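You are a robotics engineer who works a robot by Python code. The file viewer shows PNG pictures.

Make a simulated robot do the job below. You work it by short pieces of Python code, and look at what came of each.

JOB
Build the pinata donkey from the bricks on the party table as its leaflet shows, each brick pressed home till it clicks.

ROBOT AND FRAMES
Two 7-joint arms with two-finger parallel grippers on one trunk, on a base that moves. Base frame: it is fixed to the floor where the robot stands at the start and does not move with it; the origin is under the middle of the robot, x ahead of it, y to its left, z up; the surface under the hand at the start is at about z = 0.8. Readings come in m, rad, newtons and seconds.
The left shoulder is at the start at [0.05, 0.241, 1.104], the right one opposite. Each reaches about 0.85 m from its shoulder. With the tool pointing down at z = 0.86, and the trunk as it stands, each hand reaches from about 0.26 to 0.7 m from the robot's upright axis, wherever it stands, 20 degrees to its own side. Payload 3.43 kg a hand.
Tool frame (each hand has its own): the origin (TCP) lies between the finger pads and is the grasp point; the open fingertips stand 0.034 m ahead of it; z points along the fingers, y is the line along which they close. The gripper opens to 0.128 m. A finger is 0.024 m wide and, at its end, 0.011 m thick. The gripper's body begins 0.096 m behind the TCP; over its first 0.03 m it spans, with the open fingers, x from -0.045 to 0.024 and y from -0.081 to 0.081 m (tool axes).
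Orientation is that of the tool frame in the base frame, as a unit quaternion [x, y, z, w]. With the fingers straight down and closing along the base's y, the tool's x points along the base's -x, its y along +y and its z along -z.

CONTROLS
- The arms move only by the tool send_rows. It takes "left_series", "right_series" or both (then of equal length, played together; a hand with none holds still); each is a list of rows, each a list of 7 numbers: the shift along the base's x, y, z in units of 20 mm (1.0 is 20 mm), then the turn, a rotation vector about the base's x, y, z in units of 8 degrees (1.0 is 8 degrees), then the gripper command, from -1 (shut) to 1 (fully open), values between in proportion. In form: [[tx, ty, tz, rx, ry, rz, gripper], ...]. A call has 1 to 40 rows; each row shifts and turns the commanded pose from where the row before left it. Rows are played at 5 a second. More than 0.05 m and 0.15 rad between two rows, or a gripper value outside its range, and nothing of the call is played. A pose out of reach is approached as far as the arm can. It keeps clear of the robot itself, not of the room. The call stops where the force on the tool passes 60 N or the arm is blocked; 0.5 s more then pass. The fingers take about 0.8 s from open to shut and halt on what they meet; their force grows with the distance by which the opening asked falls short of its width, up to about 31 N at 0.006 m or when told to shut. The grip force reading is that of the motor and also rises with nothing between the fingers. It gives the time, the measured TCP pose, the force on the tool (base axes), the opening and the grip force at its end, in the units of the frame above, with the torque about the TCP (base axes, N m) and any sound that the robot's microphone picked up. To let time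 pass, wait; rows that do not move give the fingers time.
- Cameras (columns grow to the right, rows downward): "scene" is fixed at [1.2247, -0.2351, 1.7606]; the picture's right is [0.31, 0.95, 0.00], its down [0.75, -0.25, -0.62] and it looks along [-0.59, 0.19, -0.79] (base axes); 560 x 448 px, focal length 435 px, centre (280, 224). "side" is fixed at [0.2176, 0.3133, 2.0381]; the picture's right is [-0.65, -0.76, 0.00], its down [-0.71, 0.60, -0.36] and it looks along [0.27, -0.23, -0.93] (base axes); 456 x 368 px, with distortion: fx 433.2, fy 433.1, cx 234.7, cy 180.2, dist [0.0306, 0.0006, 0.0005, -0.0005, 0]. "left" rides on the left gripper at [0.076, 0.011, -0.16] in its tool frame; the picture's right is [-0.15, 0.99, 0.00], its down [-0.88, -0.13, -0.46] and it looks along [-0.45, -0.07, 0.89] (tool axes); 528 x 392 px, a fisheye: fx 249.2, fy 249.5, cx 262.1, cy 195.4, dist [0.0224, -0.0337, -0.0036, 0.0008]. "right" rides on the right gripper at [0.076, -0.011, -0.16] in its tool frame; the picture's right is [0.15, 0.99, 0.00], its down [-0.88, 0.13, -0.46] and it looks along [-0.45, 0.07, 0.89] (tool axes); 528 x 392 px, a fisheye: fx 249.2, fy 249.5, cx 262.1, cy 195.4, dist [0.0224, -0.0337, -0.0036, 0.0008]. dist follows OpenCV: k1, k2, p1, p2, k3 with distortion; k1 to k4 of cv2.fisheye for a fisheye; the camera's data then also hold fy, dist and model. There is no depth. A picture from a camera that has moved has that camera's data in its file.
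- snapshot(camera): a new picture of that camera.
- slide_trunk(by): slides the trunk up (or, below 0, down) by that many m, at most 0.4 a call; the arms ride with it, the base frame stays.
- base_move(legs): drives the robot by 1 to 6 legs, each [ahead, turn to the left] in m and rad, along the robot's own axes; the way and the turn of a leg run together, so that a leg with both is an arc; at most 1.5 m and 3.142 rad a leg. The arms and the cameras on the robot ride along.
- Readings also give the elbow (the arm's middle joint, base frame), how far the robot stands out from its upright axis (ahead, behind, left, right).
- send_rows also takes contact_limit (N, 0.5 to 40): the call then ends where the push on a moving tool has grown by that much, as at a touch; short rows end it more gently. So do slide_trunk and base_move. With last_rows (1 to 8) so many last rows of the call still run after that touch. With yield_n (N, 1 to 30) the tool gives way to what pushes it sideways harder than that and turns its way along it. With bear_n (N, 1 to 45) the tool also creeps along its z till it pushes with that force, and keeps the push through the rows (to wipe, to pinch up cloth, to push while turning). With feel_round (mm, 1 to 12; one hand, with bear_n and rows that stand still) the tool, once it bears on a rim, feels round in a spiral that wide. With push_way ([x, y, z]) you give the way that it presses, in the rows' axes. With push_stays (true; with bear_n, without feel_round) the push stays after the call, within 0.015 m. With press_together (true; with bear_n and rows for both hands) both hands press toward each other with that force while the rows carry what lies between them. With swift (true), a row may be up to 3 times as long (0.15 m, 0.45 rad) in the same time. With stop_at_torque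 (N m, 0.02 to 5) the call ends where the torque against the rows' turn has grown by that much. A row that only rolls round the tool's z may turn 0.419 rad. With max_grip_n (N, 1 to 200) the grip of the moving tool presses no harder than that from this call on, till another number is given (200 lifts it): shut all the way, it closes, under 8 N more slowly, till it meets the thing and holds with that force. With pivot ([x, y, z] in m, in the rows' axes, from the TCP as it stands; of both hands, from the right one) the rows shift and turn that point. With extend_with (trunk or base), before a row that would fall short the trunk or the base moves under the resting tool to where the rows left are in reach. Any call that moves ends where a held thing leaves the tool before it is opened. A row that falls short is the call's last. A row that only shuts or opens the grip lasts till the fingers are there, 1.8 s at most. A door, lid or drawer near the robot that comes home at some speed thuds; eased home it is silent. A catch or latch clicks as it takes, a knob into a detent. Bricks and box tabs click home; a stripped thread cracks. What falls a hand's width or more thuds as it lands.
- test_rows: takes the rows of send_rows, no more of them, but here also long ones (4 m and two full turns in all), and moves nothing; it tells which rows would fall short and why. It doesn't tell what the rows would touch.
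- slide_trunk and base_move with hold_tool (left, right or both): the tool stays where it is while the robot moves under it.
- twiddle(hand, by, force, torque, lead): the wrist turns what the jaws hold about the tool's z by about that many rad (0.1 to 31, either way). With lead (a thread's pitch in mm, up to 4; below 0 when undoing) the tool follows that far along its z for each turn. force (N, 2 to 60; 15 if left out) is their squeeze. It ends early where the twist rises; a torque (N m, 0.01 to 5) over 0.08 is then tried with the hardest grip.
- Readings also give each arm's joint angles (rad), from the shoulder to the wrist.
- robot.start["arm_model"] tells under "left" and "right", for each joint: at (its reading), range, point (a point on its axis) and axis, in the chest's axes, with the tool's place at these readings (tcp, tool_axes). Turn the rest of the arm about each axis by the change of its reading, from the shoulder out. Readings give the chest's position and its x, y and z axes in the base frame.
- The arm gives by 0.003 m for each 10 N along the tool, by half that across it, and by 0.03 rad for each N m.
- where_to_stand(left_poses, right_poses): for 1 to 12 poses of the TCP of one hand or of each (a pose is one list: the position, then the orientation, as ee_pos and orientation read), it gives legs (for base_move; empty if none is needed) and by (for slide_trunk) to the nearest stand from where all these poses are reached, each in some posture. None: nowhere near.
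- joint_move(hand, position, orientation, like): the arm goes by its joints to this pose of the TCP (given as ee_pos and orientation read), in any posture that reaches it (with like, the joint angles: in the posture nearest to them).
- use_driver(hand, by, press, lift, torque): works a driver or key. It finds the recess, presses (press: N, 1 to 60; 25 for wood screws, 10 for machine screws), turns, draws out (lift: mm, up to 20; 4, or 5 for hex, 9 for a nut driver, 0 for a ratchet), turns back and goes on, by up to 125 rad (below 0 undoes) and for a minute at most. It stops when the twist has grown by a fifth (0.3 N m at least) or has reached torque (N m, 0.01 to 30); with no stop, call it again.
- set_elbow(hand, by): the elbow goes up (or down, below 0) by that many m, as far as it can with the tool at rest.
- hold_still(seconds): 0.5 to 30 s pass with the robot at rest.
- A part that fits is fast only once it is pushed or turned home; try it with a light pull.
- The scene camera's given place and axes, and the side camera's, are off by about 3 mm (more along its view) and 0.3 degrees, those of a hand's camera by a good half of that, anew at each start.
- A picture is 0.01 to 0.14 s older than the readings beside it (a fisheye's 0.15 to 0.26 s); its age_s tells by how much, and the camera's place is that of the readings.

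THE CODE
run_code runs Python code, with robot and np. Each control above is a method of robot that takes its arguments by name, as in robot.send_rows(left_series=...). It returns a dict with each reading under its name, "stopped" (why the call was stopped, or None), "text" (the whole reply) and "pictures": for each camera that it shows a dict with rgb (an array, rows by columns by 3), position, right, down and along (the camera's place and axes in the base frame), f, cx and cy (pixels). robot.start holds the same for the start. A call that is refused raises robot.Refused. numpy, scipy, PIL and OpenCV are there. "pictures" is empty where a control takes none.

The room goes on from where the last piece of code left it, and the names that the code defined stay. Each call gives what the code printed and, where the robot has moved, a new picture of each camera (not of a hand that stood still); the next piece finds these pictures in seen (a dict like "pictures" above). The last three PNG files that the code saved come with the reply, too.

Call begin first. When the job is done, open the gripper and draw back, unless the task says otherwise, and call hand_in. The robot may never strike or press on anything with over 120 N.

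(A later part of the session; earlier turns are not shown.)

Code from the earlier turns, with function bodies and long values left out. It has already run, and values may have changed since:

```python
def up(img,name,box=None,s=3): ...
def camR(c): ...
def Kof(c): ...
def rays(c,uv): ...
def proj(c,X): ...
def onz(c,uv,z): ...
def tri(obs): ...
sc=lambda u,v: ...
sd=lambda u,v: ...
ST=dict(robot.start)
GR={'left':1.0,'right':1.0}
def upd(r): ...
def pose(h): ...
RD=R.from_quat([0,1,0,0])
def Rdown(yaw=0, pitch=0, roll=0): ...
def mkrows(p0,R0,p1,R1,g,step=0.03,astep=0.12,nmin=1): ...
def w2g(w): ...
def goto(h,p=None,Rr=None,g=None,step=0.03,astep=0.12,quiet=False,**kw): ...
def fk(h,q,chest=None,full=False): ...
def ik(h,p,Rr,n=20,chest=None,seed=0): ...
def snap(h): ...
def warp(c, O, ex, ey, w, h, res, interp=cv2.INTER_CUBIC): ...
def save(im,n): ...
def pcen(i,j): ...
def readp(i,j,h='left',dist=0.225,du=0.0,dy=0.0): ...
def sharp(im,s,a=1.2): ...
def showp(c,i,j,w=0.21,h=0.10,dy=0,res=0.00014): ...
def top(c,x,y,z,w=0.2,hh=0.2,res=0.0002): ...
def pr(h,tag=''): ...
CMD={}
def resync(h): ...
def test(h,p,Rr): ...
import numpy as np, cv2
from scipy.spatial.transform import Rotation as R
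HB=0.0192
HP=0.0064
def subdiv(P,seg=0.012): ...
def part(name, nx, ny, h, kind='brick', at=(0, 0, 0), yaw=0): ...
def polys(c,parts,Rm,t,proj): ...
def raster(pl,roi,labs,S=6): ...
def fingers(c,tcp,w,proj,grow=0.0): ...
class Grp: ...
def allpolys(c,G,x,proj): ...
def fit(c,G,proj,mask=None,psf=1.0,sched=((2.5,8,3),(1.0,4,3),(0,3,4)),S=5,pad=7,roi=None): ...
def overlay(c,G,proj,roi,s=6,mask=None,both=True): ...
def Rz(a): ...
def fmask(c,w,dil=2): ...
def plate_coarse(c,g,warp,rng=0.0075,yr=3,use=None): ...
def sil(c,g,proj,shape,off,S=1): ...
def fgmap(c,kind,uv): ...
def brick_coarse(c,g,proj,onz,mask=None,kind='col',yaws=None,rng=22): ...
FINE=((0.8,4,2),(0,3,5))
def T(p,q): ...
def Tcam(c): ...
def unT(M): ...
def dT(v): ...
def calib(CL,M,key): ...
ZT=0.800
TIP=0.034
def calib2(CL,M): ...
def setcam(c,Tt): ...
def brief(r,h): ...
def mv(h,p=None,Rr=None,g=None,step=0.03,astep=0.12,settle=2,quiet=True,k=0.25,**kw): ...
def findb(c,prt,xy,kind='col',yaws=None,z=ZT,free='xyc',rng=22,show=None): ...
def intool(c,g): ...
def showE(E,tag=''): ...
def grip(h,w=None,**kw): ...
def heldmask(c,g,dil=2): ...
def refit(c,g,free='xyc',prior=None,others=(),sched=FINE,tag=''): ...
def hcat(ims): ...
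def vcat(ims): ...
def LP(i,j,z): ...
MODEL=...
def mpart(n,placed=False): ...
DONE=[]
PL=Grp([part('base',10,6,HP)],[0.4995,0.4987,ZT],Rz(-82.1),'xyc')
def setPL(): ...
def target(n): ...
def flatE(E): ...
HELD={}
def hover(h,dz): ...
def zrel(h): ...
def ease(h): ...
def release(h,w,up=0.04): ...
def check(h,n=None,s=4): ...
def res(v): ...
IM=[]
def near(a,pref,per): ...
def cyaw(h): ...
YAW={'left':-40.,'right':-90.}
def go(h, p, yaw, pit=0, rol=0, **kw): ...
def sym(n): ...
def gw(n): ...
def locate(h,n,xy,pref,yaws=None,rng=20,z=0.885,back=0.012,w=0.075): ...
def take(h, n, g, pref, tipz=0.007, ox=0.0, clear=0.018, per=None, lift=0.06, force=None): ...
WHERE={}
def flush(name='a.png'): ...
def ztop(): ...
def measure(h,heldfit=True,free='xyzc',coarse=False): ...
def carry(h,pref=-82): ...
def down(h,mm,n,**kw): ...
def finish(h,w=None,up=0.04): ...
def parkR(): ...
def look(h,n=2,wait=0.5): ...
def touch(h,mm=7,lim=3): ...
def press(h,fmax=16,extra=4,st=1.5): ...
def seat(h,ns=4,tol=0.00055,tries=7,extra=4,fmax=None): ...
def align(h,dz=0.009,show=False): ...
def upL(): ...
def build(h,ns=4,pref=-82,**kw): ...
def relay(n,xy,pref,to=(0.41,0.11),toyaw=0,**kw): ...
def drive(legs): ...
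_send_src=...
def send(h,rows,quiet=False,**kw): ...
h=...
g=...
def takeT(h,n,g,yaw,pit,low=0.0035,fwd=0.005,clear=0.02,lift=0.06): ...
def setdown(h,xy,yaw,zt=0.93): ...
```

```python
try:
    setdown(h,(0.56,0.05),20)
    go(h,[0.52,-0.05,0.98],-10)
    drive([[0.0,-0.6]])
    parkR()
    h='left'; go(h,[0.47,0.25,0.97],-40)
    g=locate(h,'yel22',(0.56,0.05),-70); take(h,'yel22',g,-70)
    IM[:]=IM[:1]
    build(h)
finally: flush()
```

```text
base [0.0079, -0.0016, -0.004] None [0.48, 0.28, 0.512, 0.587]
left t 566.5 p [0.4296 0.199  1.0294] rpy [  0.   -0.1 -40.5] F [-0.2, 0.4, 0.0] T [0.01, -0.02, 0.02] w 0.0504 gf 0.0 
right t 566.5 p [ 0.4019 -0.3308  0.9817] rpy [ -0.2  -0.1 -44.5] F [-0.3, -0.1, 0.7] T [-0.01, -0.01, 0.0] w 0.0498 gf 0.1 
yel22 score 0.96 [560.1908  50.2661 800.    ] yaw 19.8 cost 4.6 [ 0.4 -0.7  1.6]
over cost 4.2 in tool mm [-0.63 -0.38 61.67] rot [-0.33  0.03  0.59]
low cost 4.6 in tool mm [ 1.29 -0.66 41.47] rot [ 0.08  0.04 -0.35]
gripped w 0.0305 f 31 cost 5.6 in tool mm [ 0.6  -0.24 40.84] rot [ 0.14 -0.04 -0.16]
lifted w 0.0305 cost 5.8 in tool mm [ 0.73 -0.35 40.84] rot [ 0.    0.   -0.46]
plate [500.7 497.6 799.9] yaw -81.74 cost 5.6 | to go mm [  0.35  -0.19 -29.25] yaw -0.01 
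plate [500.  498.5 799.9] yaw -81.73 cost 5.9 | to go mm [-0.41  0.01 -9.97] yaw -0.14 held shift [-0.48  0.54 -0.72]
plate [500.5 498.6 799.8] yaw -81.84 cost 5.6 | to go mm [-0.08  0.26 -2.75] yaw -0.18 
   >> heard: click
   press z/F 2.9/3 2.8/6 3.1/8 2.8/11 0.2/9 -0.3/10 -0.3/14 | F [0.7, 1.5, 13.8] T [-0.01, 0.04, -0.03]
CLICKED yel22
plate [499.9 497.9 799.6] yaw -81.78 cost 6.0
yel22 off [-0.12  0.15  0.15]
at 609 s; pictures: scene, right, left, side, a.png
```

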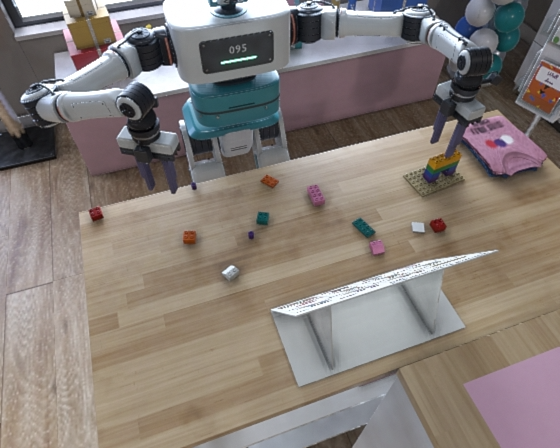

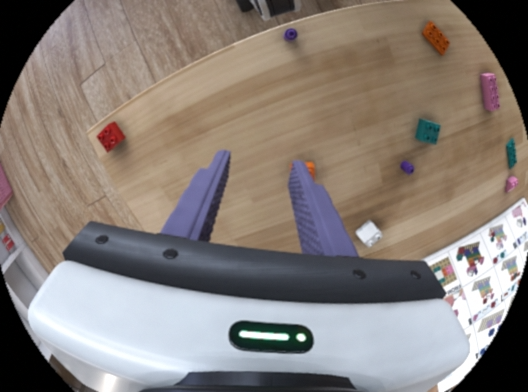

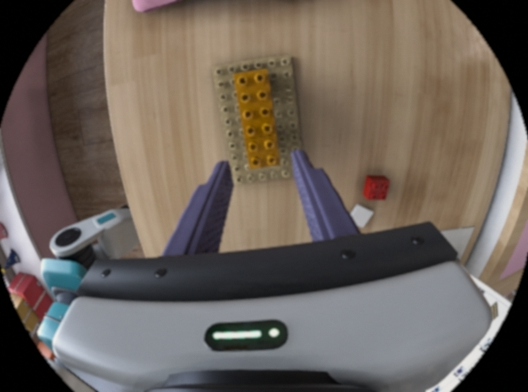

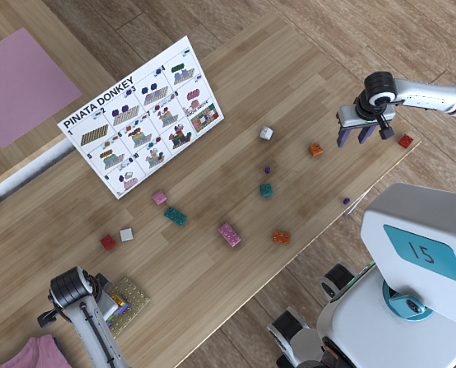

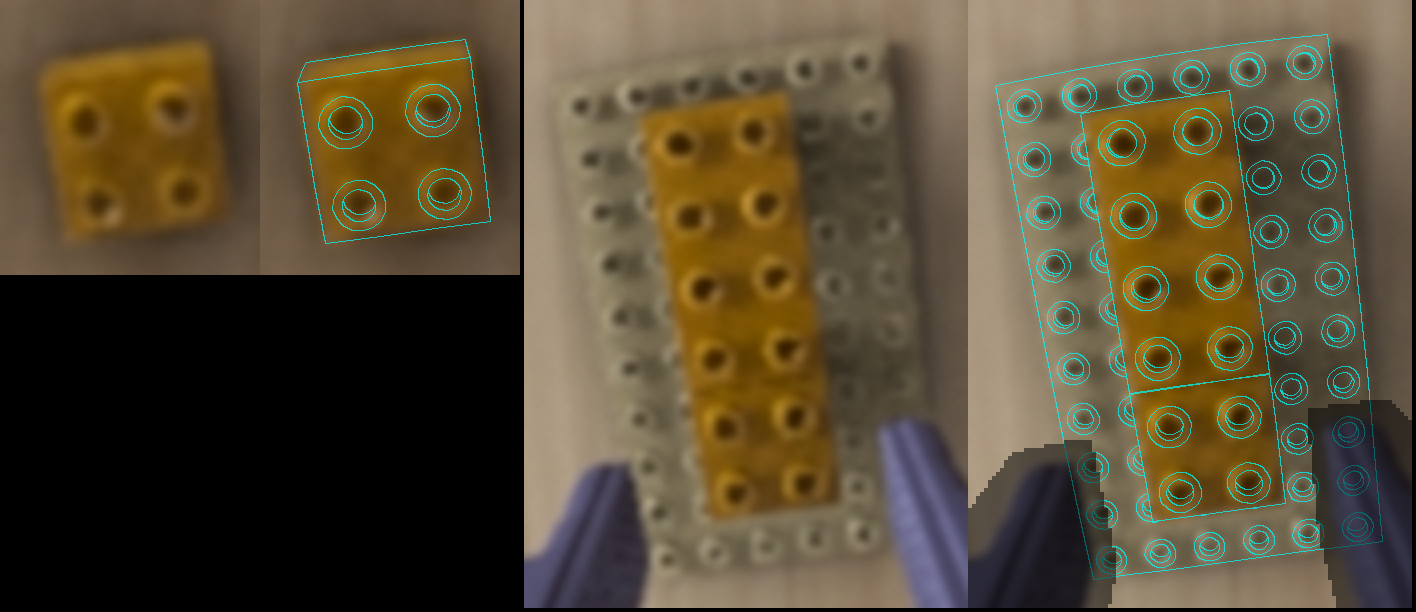

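```python
try:
    h='left'; go(h,[0.5,0.33,0.97],-70)
    g=locate(h,'tealpl',(0.612,0.212),-72,w=0.1)
    c=g.c
    gs=findb(c,part('ps',2,2,HB),(0.683,0.217),yaws=np.arange(0,90,3),rng=12); IM.append(gs.img)
    IM.append(top(c,0.64,0.215,0.806,0.14,0.16,0.0004))
    for hh in (0.0064,0.0096):
        gg=Grp([part('t',2,4,hh)],g.t,g.R,'xyc'); f=fit(c,[gg],proj,fmask(c,c['w']),psf=1.1,sched=FINE); print(hh,f['cost'])
finally: flush()
```

```text
tealpl score 0.97 [607.493  214.7356 800.    ] yaw 107.4 cost 4.6 [-0.1  0.4 -0.6]
ps score 0.17 [684.8117 216.5519 800.    ] yaw -2.9 cost 4.6 [ 0.2  1.4 -5.1]
0.0064 4.569712763881471
0.0096 4.939211487080419
at 613 s; pictures: scene, left, side, a.png
```

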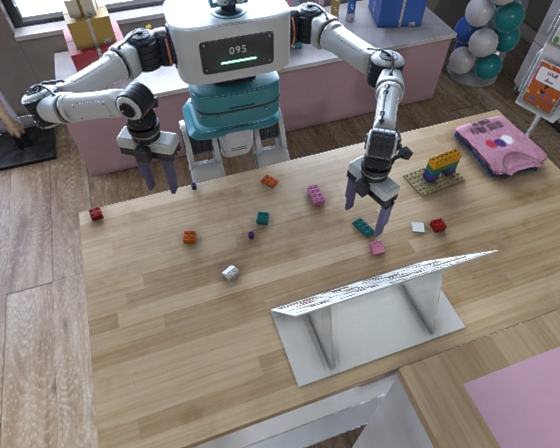

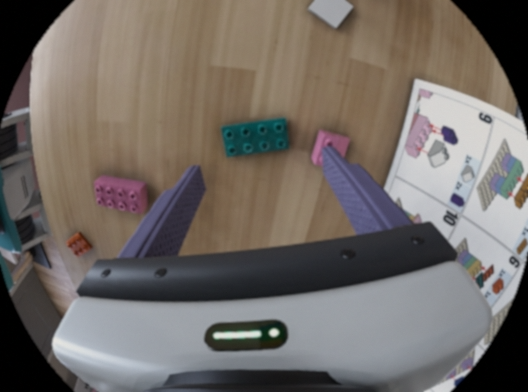

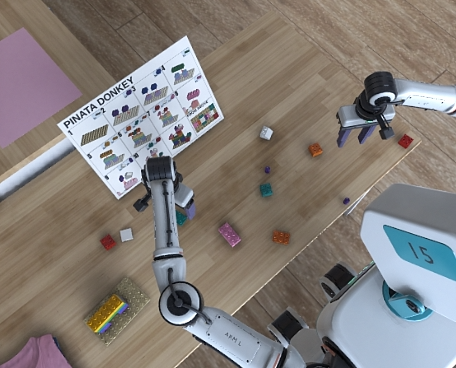

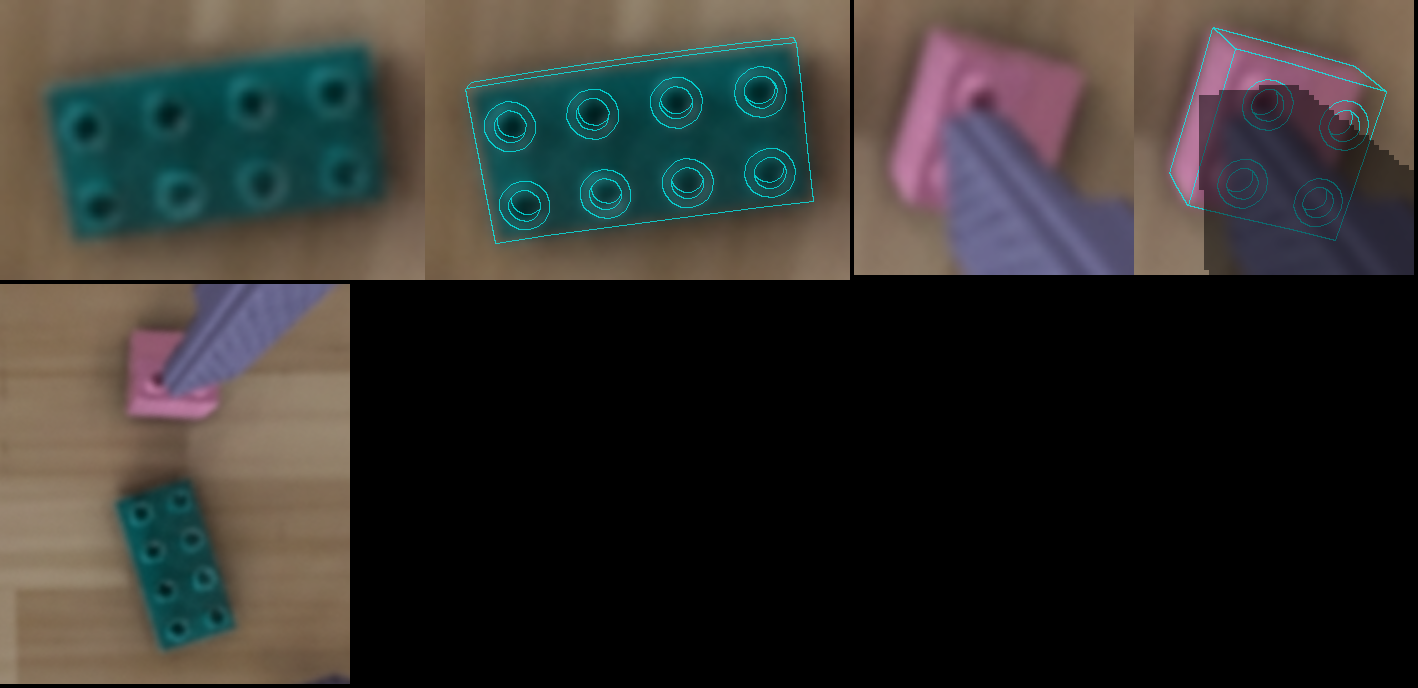

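```python
def take(h,n,g,pref,tipz=0.007,ox=0.0,clear=0.018,per=None,lift=0.06,force=None,flat=False):
    rnd=MODEL[n][3]=='round'
    if rnd: g.R=Rz(pref)
    per=per or min(sym(n),180); yaw=near(g.yaw(),pref,per)
    if sym(n)<360: g.R=Rz(yaw)
    fr='xy' if rnd else 'xyc'
    gp=lambda z:np.r_[(g.t+g.R.apply([ox,0,0]))[:2],ZT+TIP+z]
    go(h,gp(0.05),yaw,g=w2g(gw(n)+clear))
    go(h,gp(0.028),yaw,step=0.012)
    c=look(h); refit(c,g,fr,tag='over'); yaw=near(g.yaw(),yaw,per)
    z1=max(tipz,0.005)
    r=go(h,gp(z1),yaw,step=0.006,contact_limit=4)
    if r['stopped']: raise RuntimeError('touch')
    c=look(h); refit(c,g,fr,tag='low'); yaw=near(g.yaw(),yaw,per); go(h,gp(z1),yaw)
    if flat:
        r=touch(h,9,2.5); print('   table at',pose(h)[0][2],bool(r['stopped']))
        CMD[h]=(np.r_[CMD[h][0][:2],ZT+TIP],CMD[h][1]); mv(h,CMD[h][0]+[0,0,tipz],k=0)
    r=grip(h,quiet=True,**({} if force is None else dict(max_grip_n=force)))
    c=look(h); refit(c,g,fr,tag='gripped w %.4f f %.0f'%(c['w'],ST[h+'_finger_force'])); E=intool(c,g)
    if abs(c['w']-gw(n))>0.004: IM.append(g.img); raise RuntimeError('bad grip')
    mv(h,CMD[h][0]+[0,0,0.015],step=0.006,settle=0); mv(h,CMD[h][0]+[0,0,lift-0.015],step=0.015)
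    E=flatE(E); a=R.from_matrix(RD.as_matrix()@E[:3,:3]).as_euler('xyz',degrees=True)[2]
    E=T([E[0,3],0,E[2,3]],RD.inv()*Rz(np.round(a/90)*90))
    c=look(h); g.t,g.R=unT(T(*c['tcp'])@E); refit(c,g,fr,tag='lifted w %.4f'%c['w']); IM.append(g.img)
    E[0,3]=intool(c,g)[0,3]; HELD[h]=dict(n=n,E=E)
try:
    take(h,'tealpl',g,-72,tipz=0.001,clear=0.010,flat=True)
    build(h)
finally: flush()
```

```text
over cost 4.4 in tool mm [-0.08 -0.46 61.21] rot [ 0.35  0.21 -0.04]
low cost 4.5 in tool mm [ 0.22  0.61 39.1 ] rot [ 0.   -0.05  0.09]
   table at 0.8339 True
gripped w 0.0629 f 31 cost 4.7 in tool mm [-1.01 -0.26 34.64] rot [ 0.05 -0.16  0.11]
lifted w 0.0629 cost 5.3 in tool mm [-1.03 -0.18 34.64] rot [-0.    0.    0.03]
plate [500.2 497.5 799.9] yaw -81.82 cost 6.0 | to go mm [ 0.9  -0.08 -8.88] yaw 0.01 held shift [-0.23 -0.08  0.09]
plate [499.8 497.9 799.9] yaw -82.01 cost 5.8 | to go mm [-0.07  0.23 -2.12] yaw -0.08 
   >> heard: click
   press z/F 2.0/5 1.7/7 1.5/10 0.9/8 0.5/10 0.4/13 | F [-1.1, 1.5, 13.1] T [0.06, 0.07, -0.03]
CLICKED tealpl
plate [499.1 499.1 799.5] yaw -82.10 cost 6.2
tealpl off [ 0.2   0.05 -0.01]
at 647 s; pictures: scene, left, side, a.png
```

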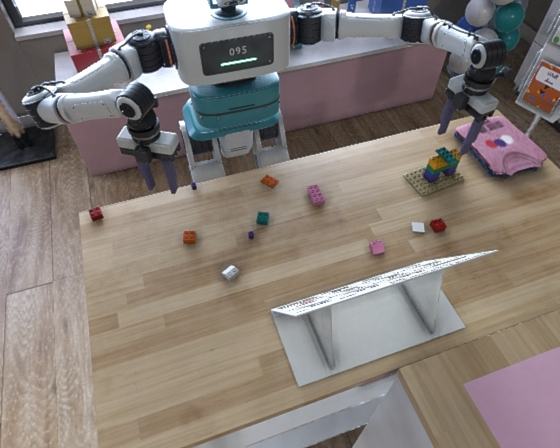

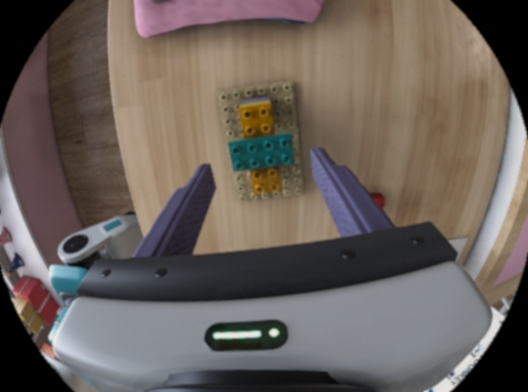

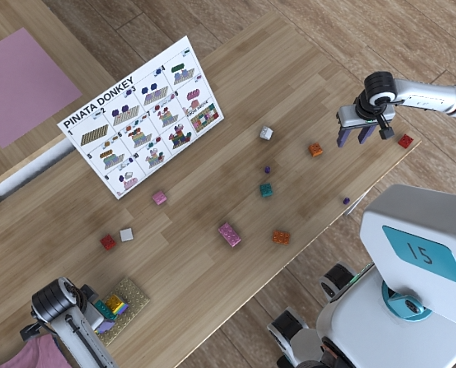

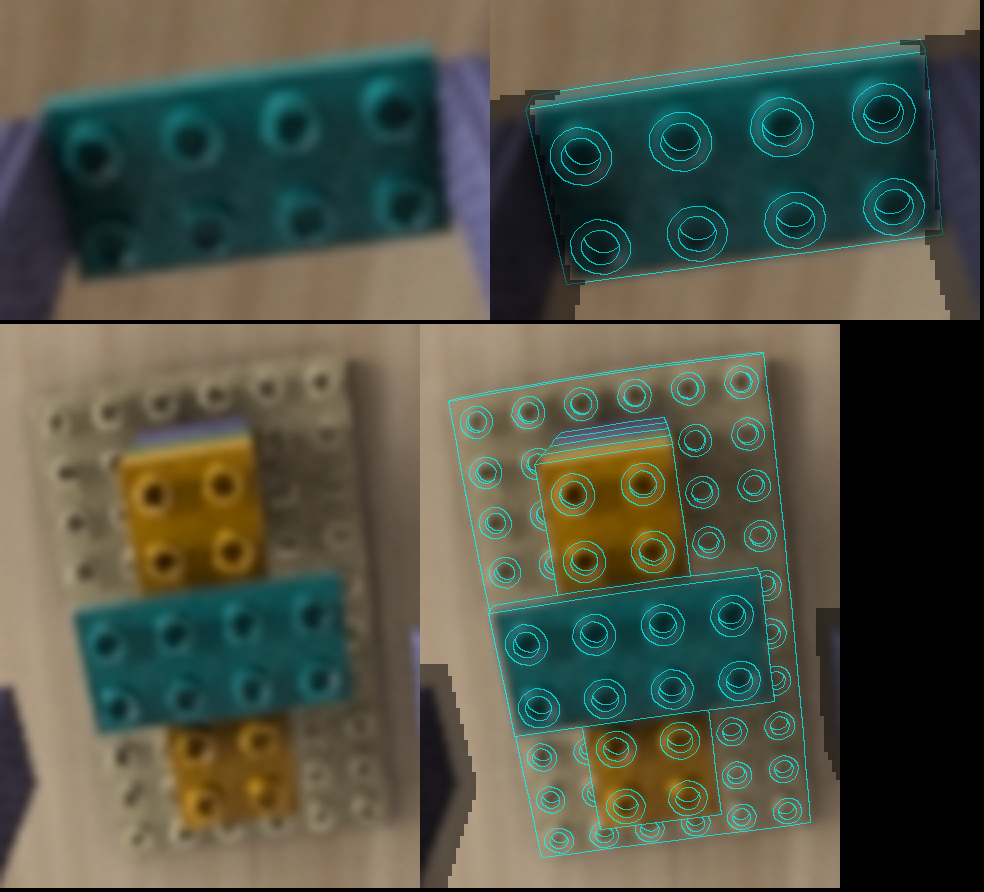

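```python
BIAS=np.zeros(3)
_measure=measure
def measure(h,**kw):
    M=_measure(h,**kw); M['d']=M['d']+PL.R.apply(BIAS*0.001); return M
try:
    h='left'; go(h,[0.47,0.3,0.98],-50)
    g=locate(h,'orpl',(0.365,0.017),35); take(h,'orpl',g,35,tipz=0.0012,ox=0.007,flat=True)
    BIAS[:]=[-0.2,0,0]
    build(h)
finally: flush(); BIAS[:]=0
```

```text
orpl score 0.98 [358.4108  19.1979 800.    ] yaw 37.1 cost 3.6 [0.1 0.  0.9]
over cost 4.3 in tool mm [ 6.58  1.25 62.43] rot [-0.17 -0.1  -0.19]
low cost 4.3 in tool mm [ 5.83 -0.3  38.89] rot [-0.23  0.08 -0.22]
   table at 0.8343 True
gripped w 0.0309 f 31 cost 5.0 in tool mm [ 6.    0.07 35.38] rot [-0.06  0.   -0.22]
lifted w 0.0309 cost 4.7 in tool mm [ 5.97  0.02 35.38] rot [-0.   -0.   -0.41]
plate [499.2 499.  800. ] yaw -81.99 cost 5.6 | to go mm [ -0.03  -0.15 -16.32] yaw 0.19 
plate [498.9 500.1 800. ] yaw -81.89 cost 5.8 | to go mm [-0.4   0.78 -9.28] yaw 0.24 held shift [-0.21  0.06 -0.44]
plate [499.  500.1 800.1] yaw -82.05 cost 5.7 | to go mm [ 0.12  0.02 -4.11] yaw -0.35 
   >> heard: click
   press z/F 3.3/2 3.3/4 3.0/8 2.9/9 3.1/10 -0.9/9 -0.9/13 | F [0.0, 2.7, 13.3] T [0.02, 0.1, -0.05]
CLICKED orpl
plate [499.2 499.5 799.8] yaw -81.96 cost 6.4
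orpl off [ 0.03 -0.38  0.29]
at 691 s; pictures: scene, left, side, a.png
```

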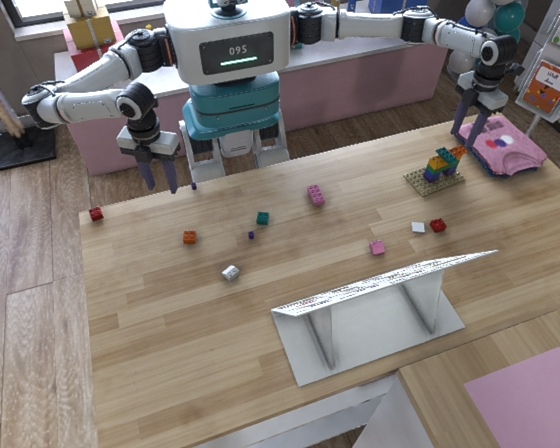

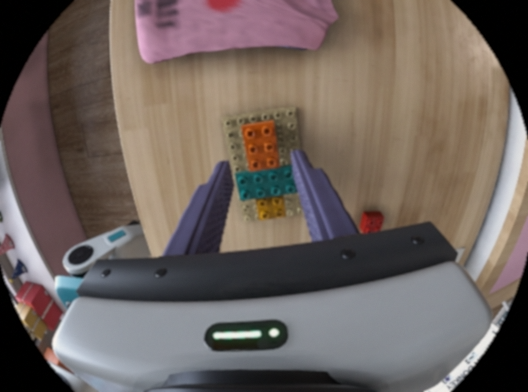

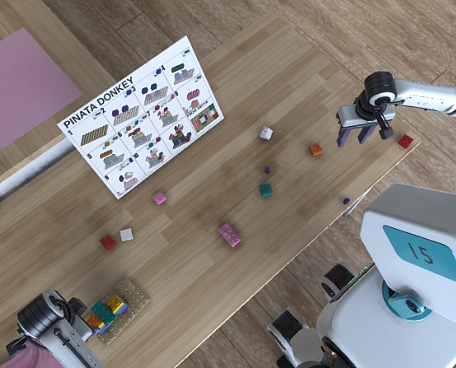

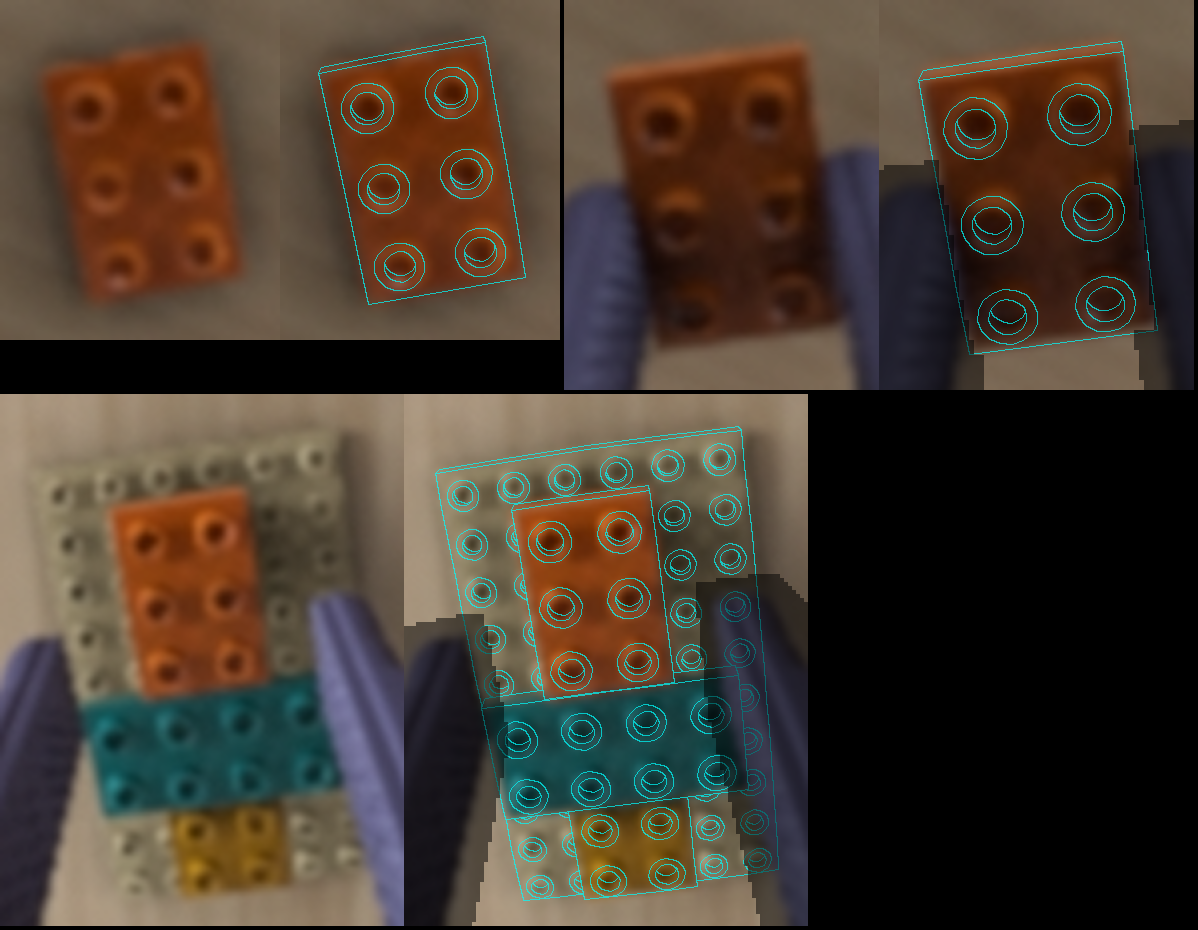

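```python
try:
    relay('or22',(0.496,-0.249),-20,to=(0.40,0.04))
    h='left'; go(h,[0.47,0.3,0.98],-50)
    g=locate(h,'or22',(0.40,0.04),0); take(h,'or22',g,0)
    IM[:]=IM[-1:]
    BIAS[:]=[0.2,0,0]
    build(h)
finally: flush(); BIAS[:]=0
```

```text
or22 score 0.97 [ 495.9715 -248.7232  800.    ] yaw 73.0 cost 5.3 [ 0.8 -0.9  0.9]
over cost 5.4 in tool mm [-0.01  0.25 62.35] rot [-0.   -0.17  0.11]
low cost 5.5 in tool mm [ 1.04  0.44 41.07] rot [-0.05 -0.13  0.07]
gripped w 0.0304 f 31 cost 6.9 in tool mm [ 0.31  0.23 40.76] rot [-0.05 -0.01 -0.54]
lifted w 0.0304 cost 7.3 in tool mm [ 0.4   0.18 40.76] rot [ 0.   -0.   -0.85]
or22 score 0.99 [399.8158  39.9396 800.    ] yaw 0.3 cost 4.0 [ 0.8 -0.2  0.3]
over cost 3.7 in tool mm [ 0.67 -0.17 61.91] rot [-0.2  -0.05 -0.53]
low cost 4.3 in tool mm [ 0.68 -0.06 41.51] rot [-0.07 -0.02 -0.18]
gripped w 0.0304 f 31 cost 5.4 in tool mm [-0.66  0.19 41.1 ] rot [-0.07 -0.05 -0.38]
lifted w 0.0304 cost 5.7 in tool mm [-0.55  0.33 41.1 ] rot [ 0.   -0.   -0.38]
plate [499.4 499.4 799.7] yaw -81.87 cost 5.9 | to go mm [ -0.37   0.58 -16.59] yaw 0.10 
plate [499.4 499.8 799.7] yaw -81.76 cost 5.9 | to go mm [ 0.2   0.61 -9.05] yaw 0.16 held shift [-0.22  0.66 -0.53]
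plate [499.7 499.4 799.6] yaw -82.20 cost 6.1 | to go mm [ 0.22 -0.14 -3.11] yaw -0.05 
   >> heard: click
   press z/F 2.5/4 2.4/5 2.3/7 2.8/11 1.4/9 -0.1/12 -0.1/14 | F [-0.8, 1.1, 14.4] T [0.1, 0.08, 0.01]
CLICKED or22
plate [499.6 499.9 799. ] yaw -81.81 cost 6.0
or22 off [ 0.03 -0.23  0.64]
at 759 s; pictures: scene, left, side, a.png
```

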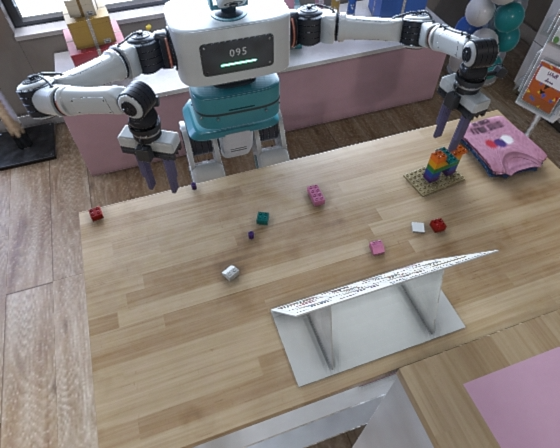

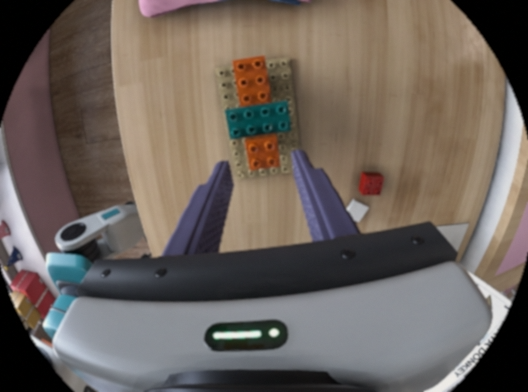

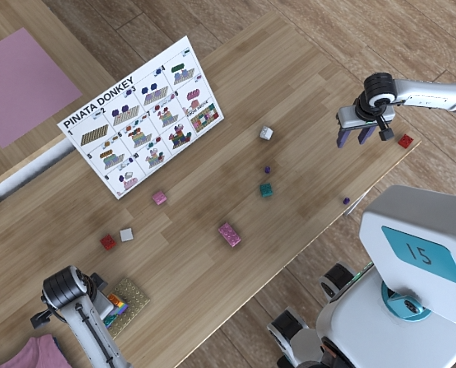

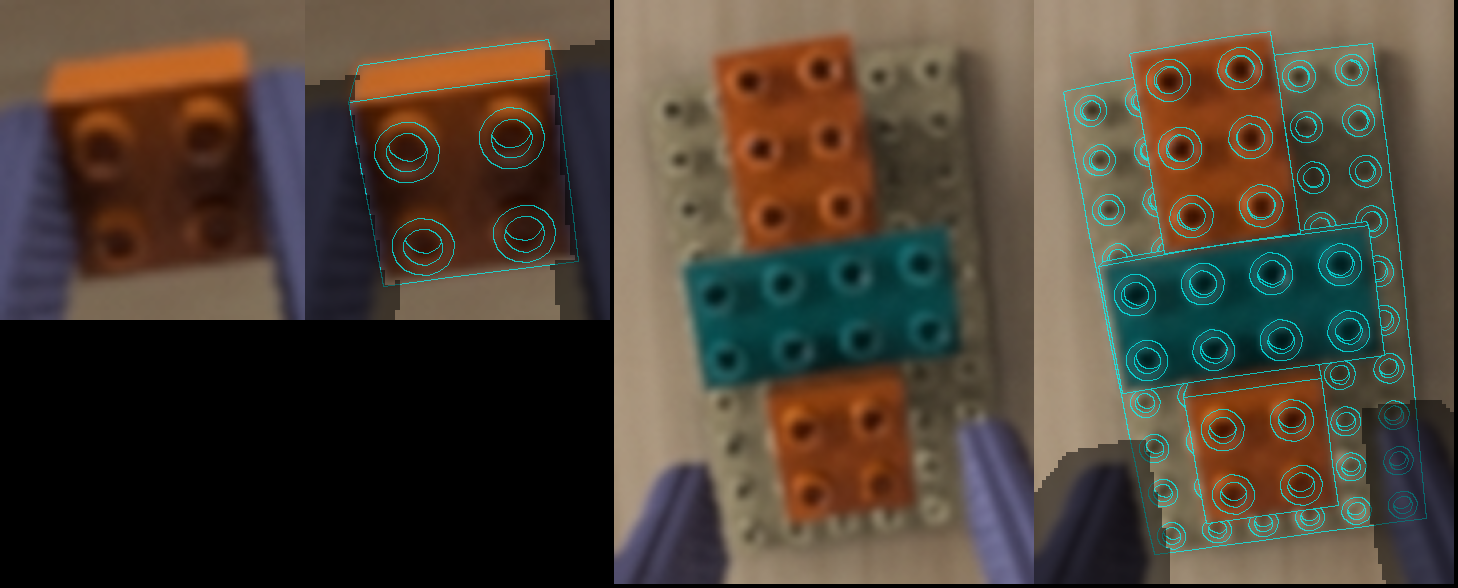

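```python
try:
    relay('redB',(0.332,-0.487),-45,to=(0.40,0.04))
    h='right'; g=locate(h,'white',(0.637,-0.174),-90)
finally: flush()
```

```text
redB score 0.96 [ 333.5571 -484.4677  800.    ] yaw 9.1 cost 7.2 [-0.1  0.2  0.1]
over cost 6.5 in tool mm [-1.56  0.4  61.66] rot [-0.04  0.07  0.39]
low cost 6.9 in tool mm [ 0.45 -0.02 40.81] rot [ 0.02  0.14 -0.68]
gripped w 0.0306 f 31 cost 6.8 in tool mm [-0.47  0.02 40.9 ] rot [0.01 0.13 0.55]
lifted w 0.0306 cost 7.9 in tool mm [-0.55 -0.   40.9 ] rot [-0.    0.   -0.02]
white score 0.91 [ 637.2761 -171.6845  800.    ] yaw 24.2 cost 9.4 [0.6 0.4 0.2]
  slope try [ 636.9727 -171.4485  800.    ] 23.4 cost 8.06
  slope try [ 636.7058 -171.8135  800.    ] 119.0 cost 8.10
  slope try [ 636.0906 -172.8189  800.    ] -153.0 cost 4.98
  slope try [ 637.307  -172.4684  800.    ] -62.0 cost 8.84
at 793 s; pictures: scene, right, side, a.png
```

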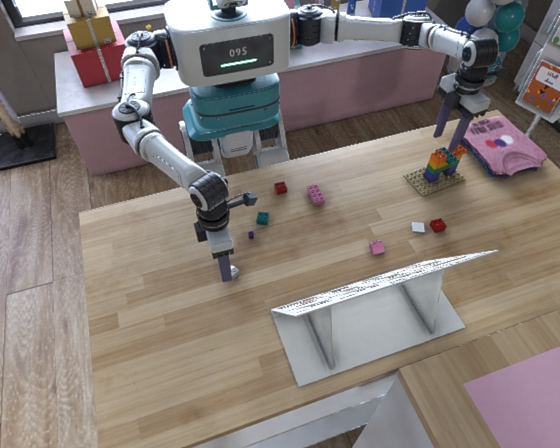

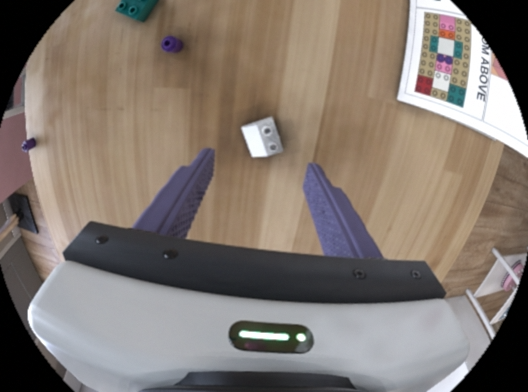

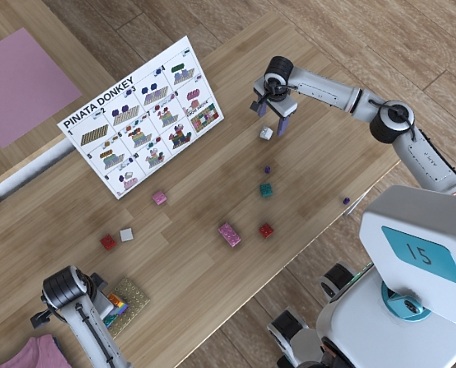

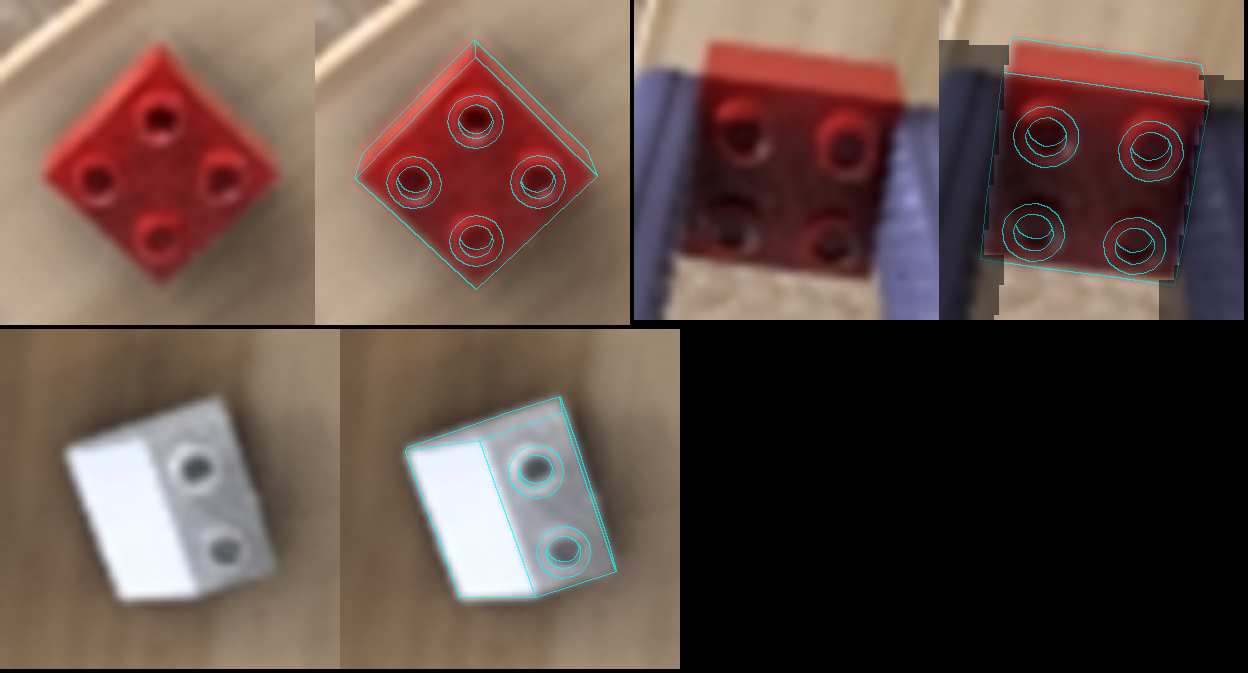

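```python
try:
    take(h,'white',g,-153,tipz=0.005,ox=-0.003)
    setdown(h,(0.545,0.04),-170); parkR()
    go('left',[0.47,0.4,1.02],-60)
    drive([[0.0,-0.35]])
    h='left'
    g=locate(h,'tile',(0.66,0.355),-80,back=-0.02); c=g.c
    gr=findb(c,mpart('redA'),(0.668,0.412),yaws=np.arange(0,90,3),rng=12); IM.append(gr.img)
finally: flush()
```

```text
over cost 6.9 in tool mm [-3.23 -0.4  61.5 ] rot [-0.1   0.25 -0.77]
low cost 7.3 in tool mm [-2.92  1.02 38.85] rot [-0.12  0.13 -0.12]
gripped w 0.0307 f 31 cost 7.6 in tool mm [-3.13  0.38 38.88] rot [ 0.29 -0.16  0.6 ]
lifted w 0.0307 cost 8.2 in tool mm [-2.08  0.01 38.88] rot [-0.   -0.    0.71]
base [0.0072, -0.0008, -0.358] None [0.528, 0.28, 0.569, 0.564]
left t 823.7 p [0.5798 0.2154 1.0213] rpy [ -0.2   0.  -79.9] F [0.1, -0.1, 0.1] T [0.01, -0.01, 0.02] w 0.0506 gf 0.1 
right t 823.7 p [ 0.2958 -0.4059  0.9711] rpy [  0.   -0.4 -50.4] F [0.3, -0.3, 0.2] T [-0.02, -0.03, -0.03] w 0.0495 gf 0.0 
tile score 0.93 [654.4737 357.8973 800.    ] yaw 65.6 cost 3.4 [-0.3  0.8 -0.3]
redA score 0.94 [668.4737 409.871  800.    ] yaw -1.3 cost 4.1 [ 0.4  0.7 -1.2]
at 827 s; pictures: scene, right, left, side, a.png
```

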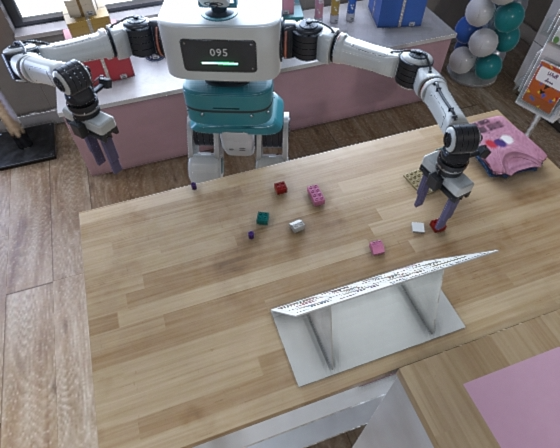

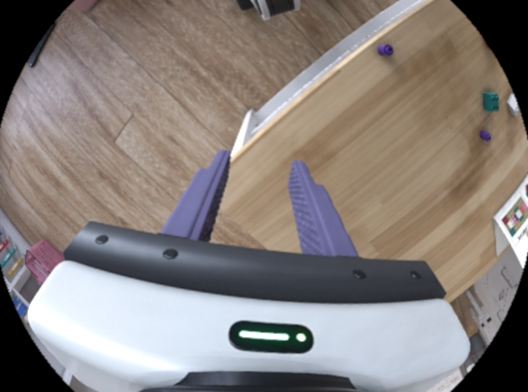

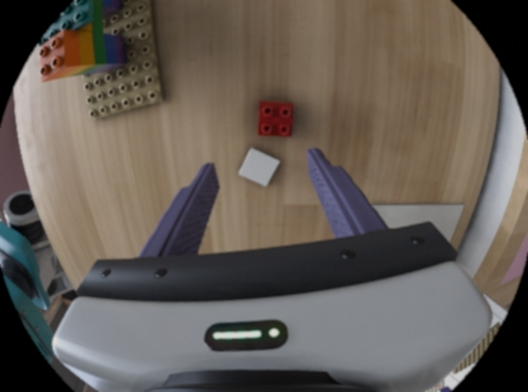

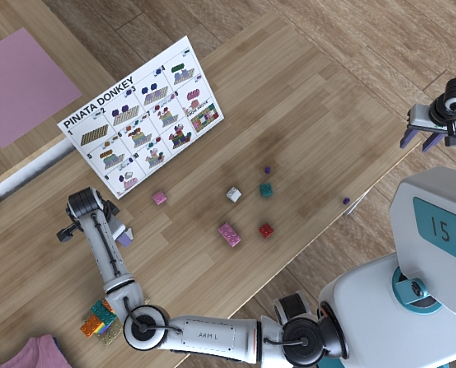

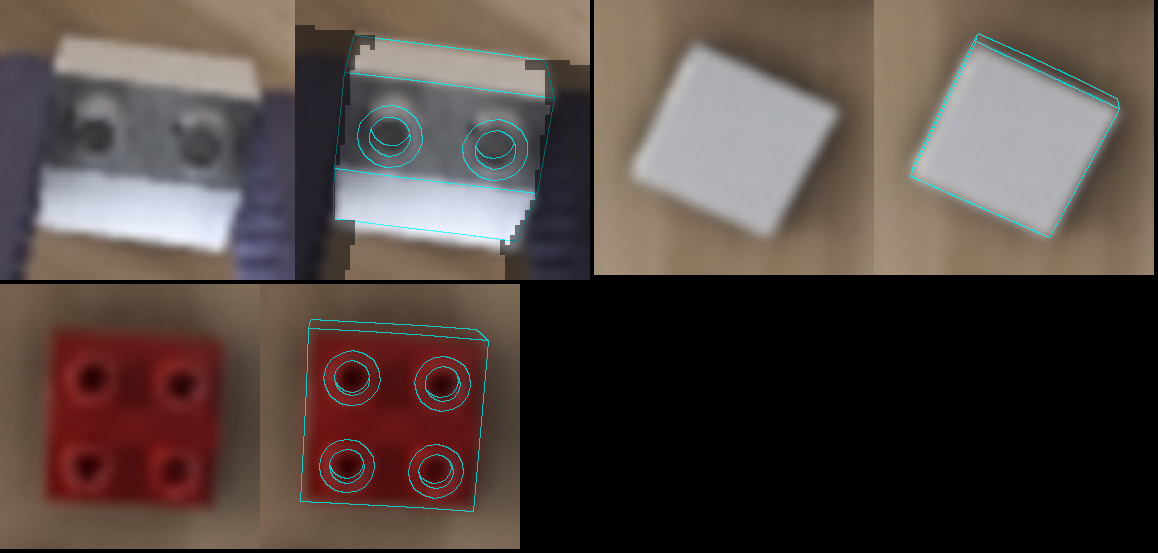

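```python
def centre(h,tol=0.0005,tries=7):
    for k in range(tries):
        r=touch(h,8 if k==0 else 4)
        M=measure(h,heldfit=False); z=zrel(h)
        if np.linalg.norm(M['d'][:2])>0.003 or z>7: IM.append(M['img']); print('odd',z); return False
        if np.linalg.norm(M['d'][:2])<tol and abs(M['dy'])<0.012: return True
        mv(h,CMD[h][0]+[0,0,0.0019],k=0,settle=0); p,q=CMD[h]
        mv(h,p+0.8*np.r_[M['d'][:2],0],R.from_rotvec([0,0,0.7*M['dy']])*q,k=0,settle=1)
    return False
try:
    take(h,'tile',g,-114,tipz=0.0025,flat=True)
    print(ST['left_elbow'])
    BIAS[:]=[-0.15,0,0]
    carry(h); align(h,show=True)
    if centre(h):
        ok=press(h,fmax=14,extra=3); print(ok); M=measure(h); IM[-1]=M['img']
finally: flush(); BIAS[:]=0
```

```text
over cost 3.2 in tool mm [-0.66  0.57 61.72] rot [-0.23 -0.02  0.03]
low cost 2.9 in tool mm [-0.82 -0.15 38.75] rot [-0.18 -0.01  0.05]
   table at 0.8347 True
gripped w 0.0307 f 31 cost 2.9 in tool mm [ 0.22  0.36 36.28] rot [-0.02 -0.08  0.29]
lifted w 0.0307 cost 2.9 in tool mm [ 0.33  0.31 36.28] rot [ 0.  0. -0.]
[0.3614, 0.4216, 1.0964]
plate [500.1 499.  799.8] yaw -81.68 cost 5.9 | to go mm [  0.2   -0.59 -23.82] yaw 0.34 
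plate [499.6 499.2 799.8] yaw -81.63 cost 5.7 | to go mm [-0.08 -0.81 -9.37] yaw -0.22 held shift [ 0.14 -0.27  0.1 ]
plate [499.2 499.1 799.7] yaw -82.01 cost 5.5 | to go mm [ 0.02 -0.23 -3.34] yaw 0.02 
   press z/F 2.7/2 2.5/7 3.9/10 1.4/10 1.4/12 1.3/17 | F [-0.9, 0.2, 17.0] T [0.02, 0.17, 0.0]
False
plate [499.6 499.2 799.8] yaw -81.90 cost 6.0 | to go mm [ 0.03 -0.29 -2.05] yaw 0.12 held shift [ 0.07 -0.19 -0.38]
at 858 s; pictures: scene, left, side, a.png
```

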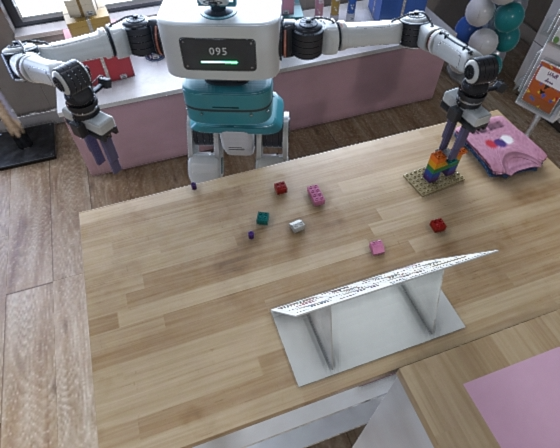

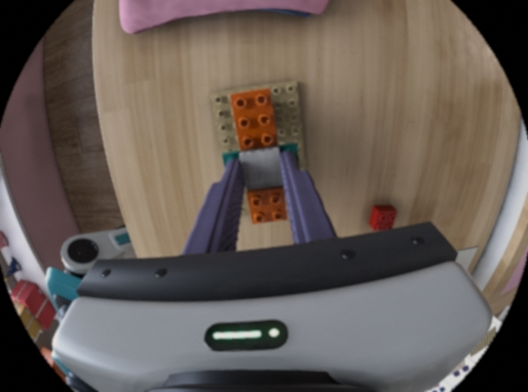

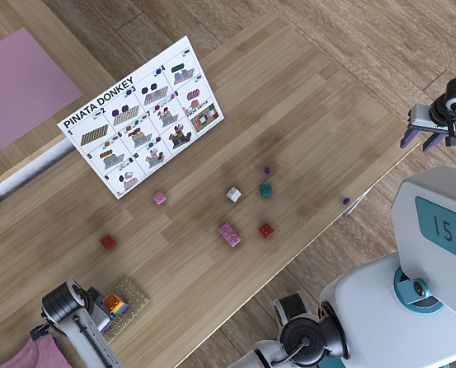

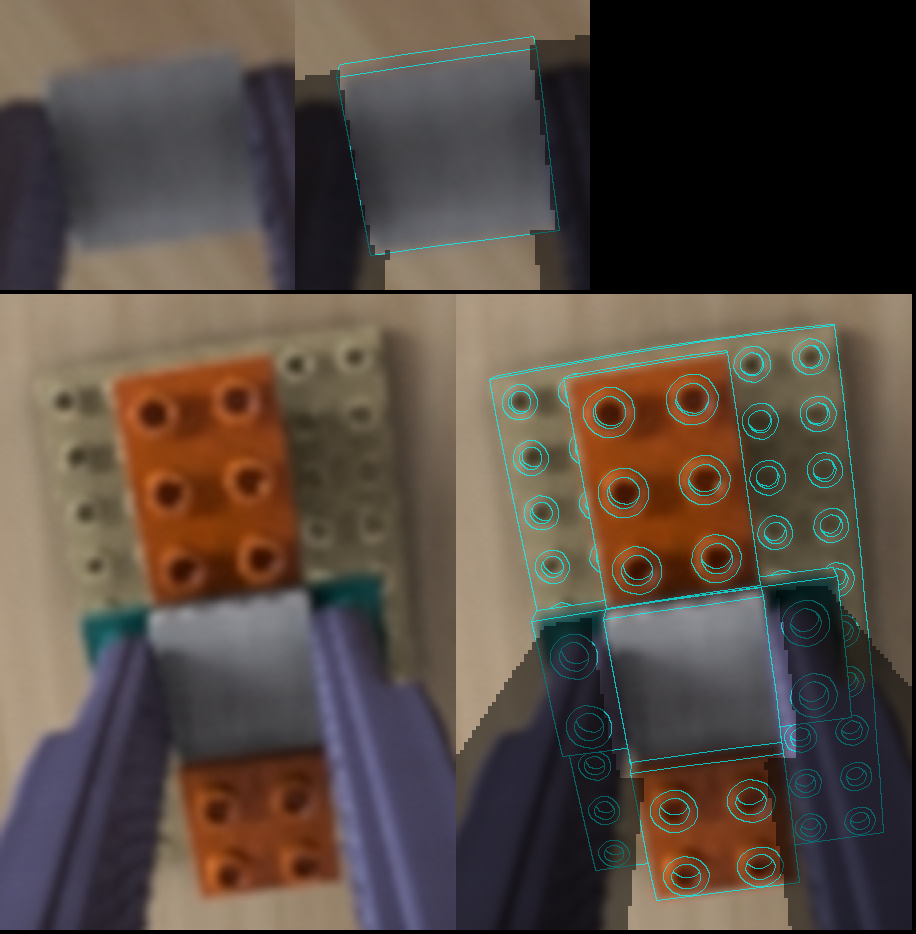

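```python
try:
    release(h,0.045,up=0.022); HELD.pop(h)
    send(h,[[0]*6+[w2g(0.003)]]*4,quiet=True)
    tg=target('tile'); p=tg[:3,3]+PL.R.apply([-0.0007,0,0])+[0,0,HP+TIP+0.008]
    mv(h,p,step=0.006)
    r=touch(h,10); print('touch at',(pose(h)[0][2]-TIP-tg[2,3]-HP)*1000,r['stopped'] is not None)
    ok=('click' in r['text']) or press(h,fmax=18,extra=4); print(ok,'tile top should be',(tg[2,3]+HP)*1000)
    ease(h); CMD[h]=(np.r_[CMD[h][0][:2],pose(h)[0][2]],CMD[h][1]); mv(h,CMD[h][0]+[0,0,0.035],step=0.01)
    send(h,[[0]*6+[w2g(0.06)]]*4,quiet=True)
    if ok: DONE.append('tile'); IM.append(check(h,'tile')); upL()
finally: flush()
```

```text
touch at 2.6999999999998856 True
   >> heard: click
   press z/F 898.6/4 898.6/7 898.4/12 895.6/10 895.4/13 | F [1.7, 2.0, 12.7] T [0.08, 0.03, 0.02]
True tile top should be 896.0
plate [499.6 499.6 799.4] yaw -82.04 cost 5.9
tile off [-0.14  0.2   0.01]
at 878 s; pictures: scene, left, side, a.png
```

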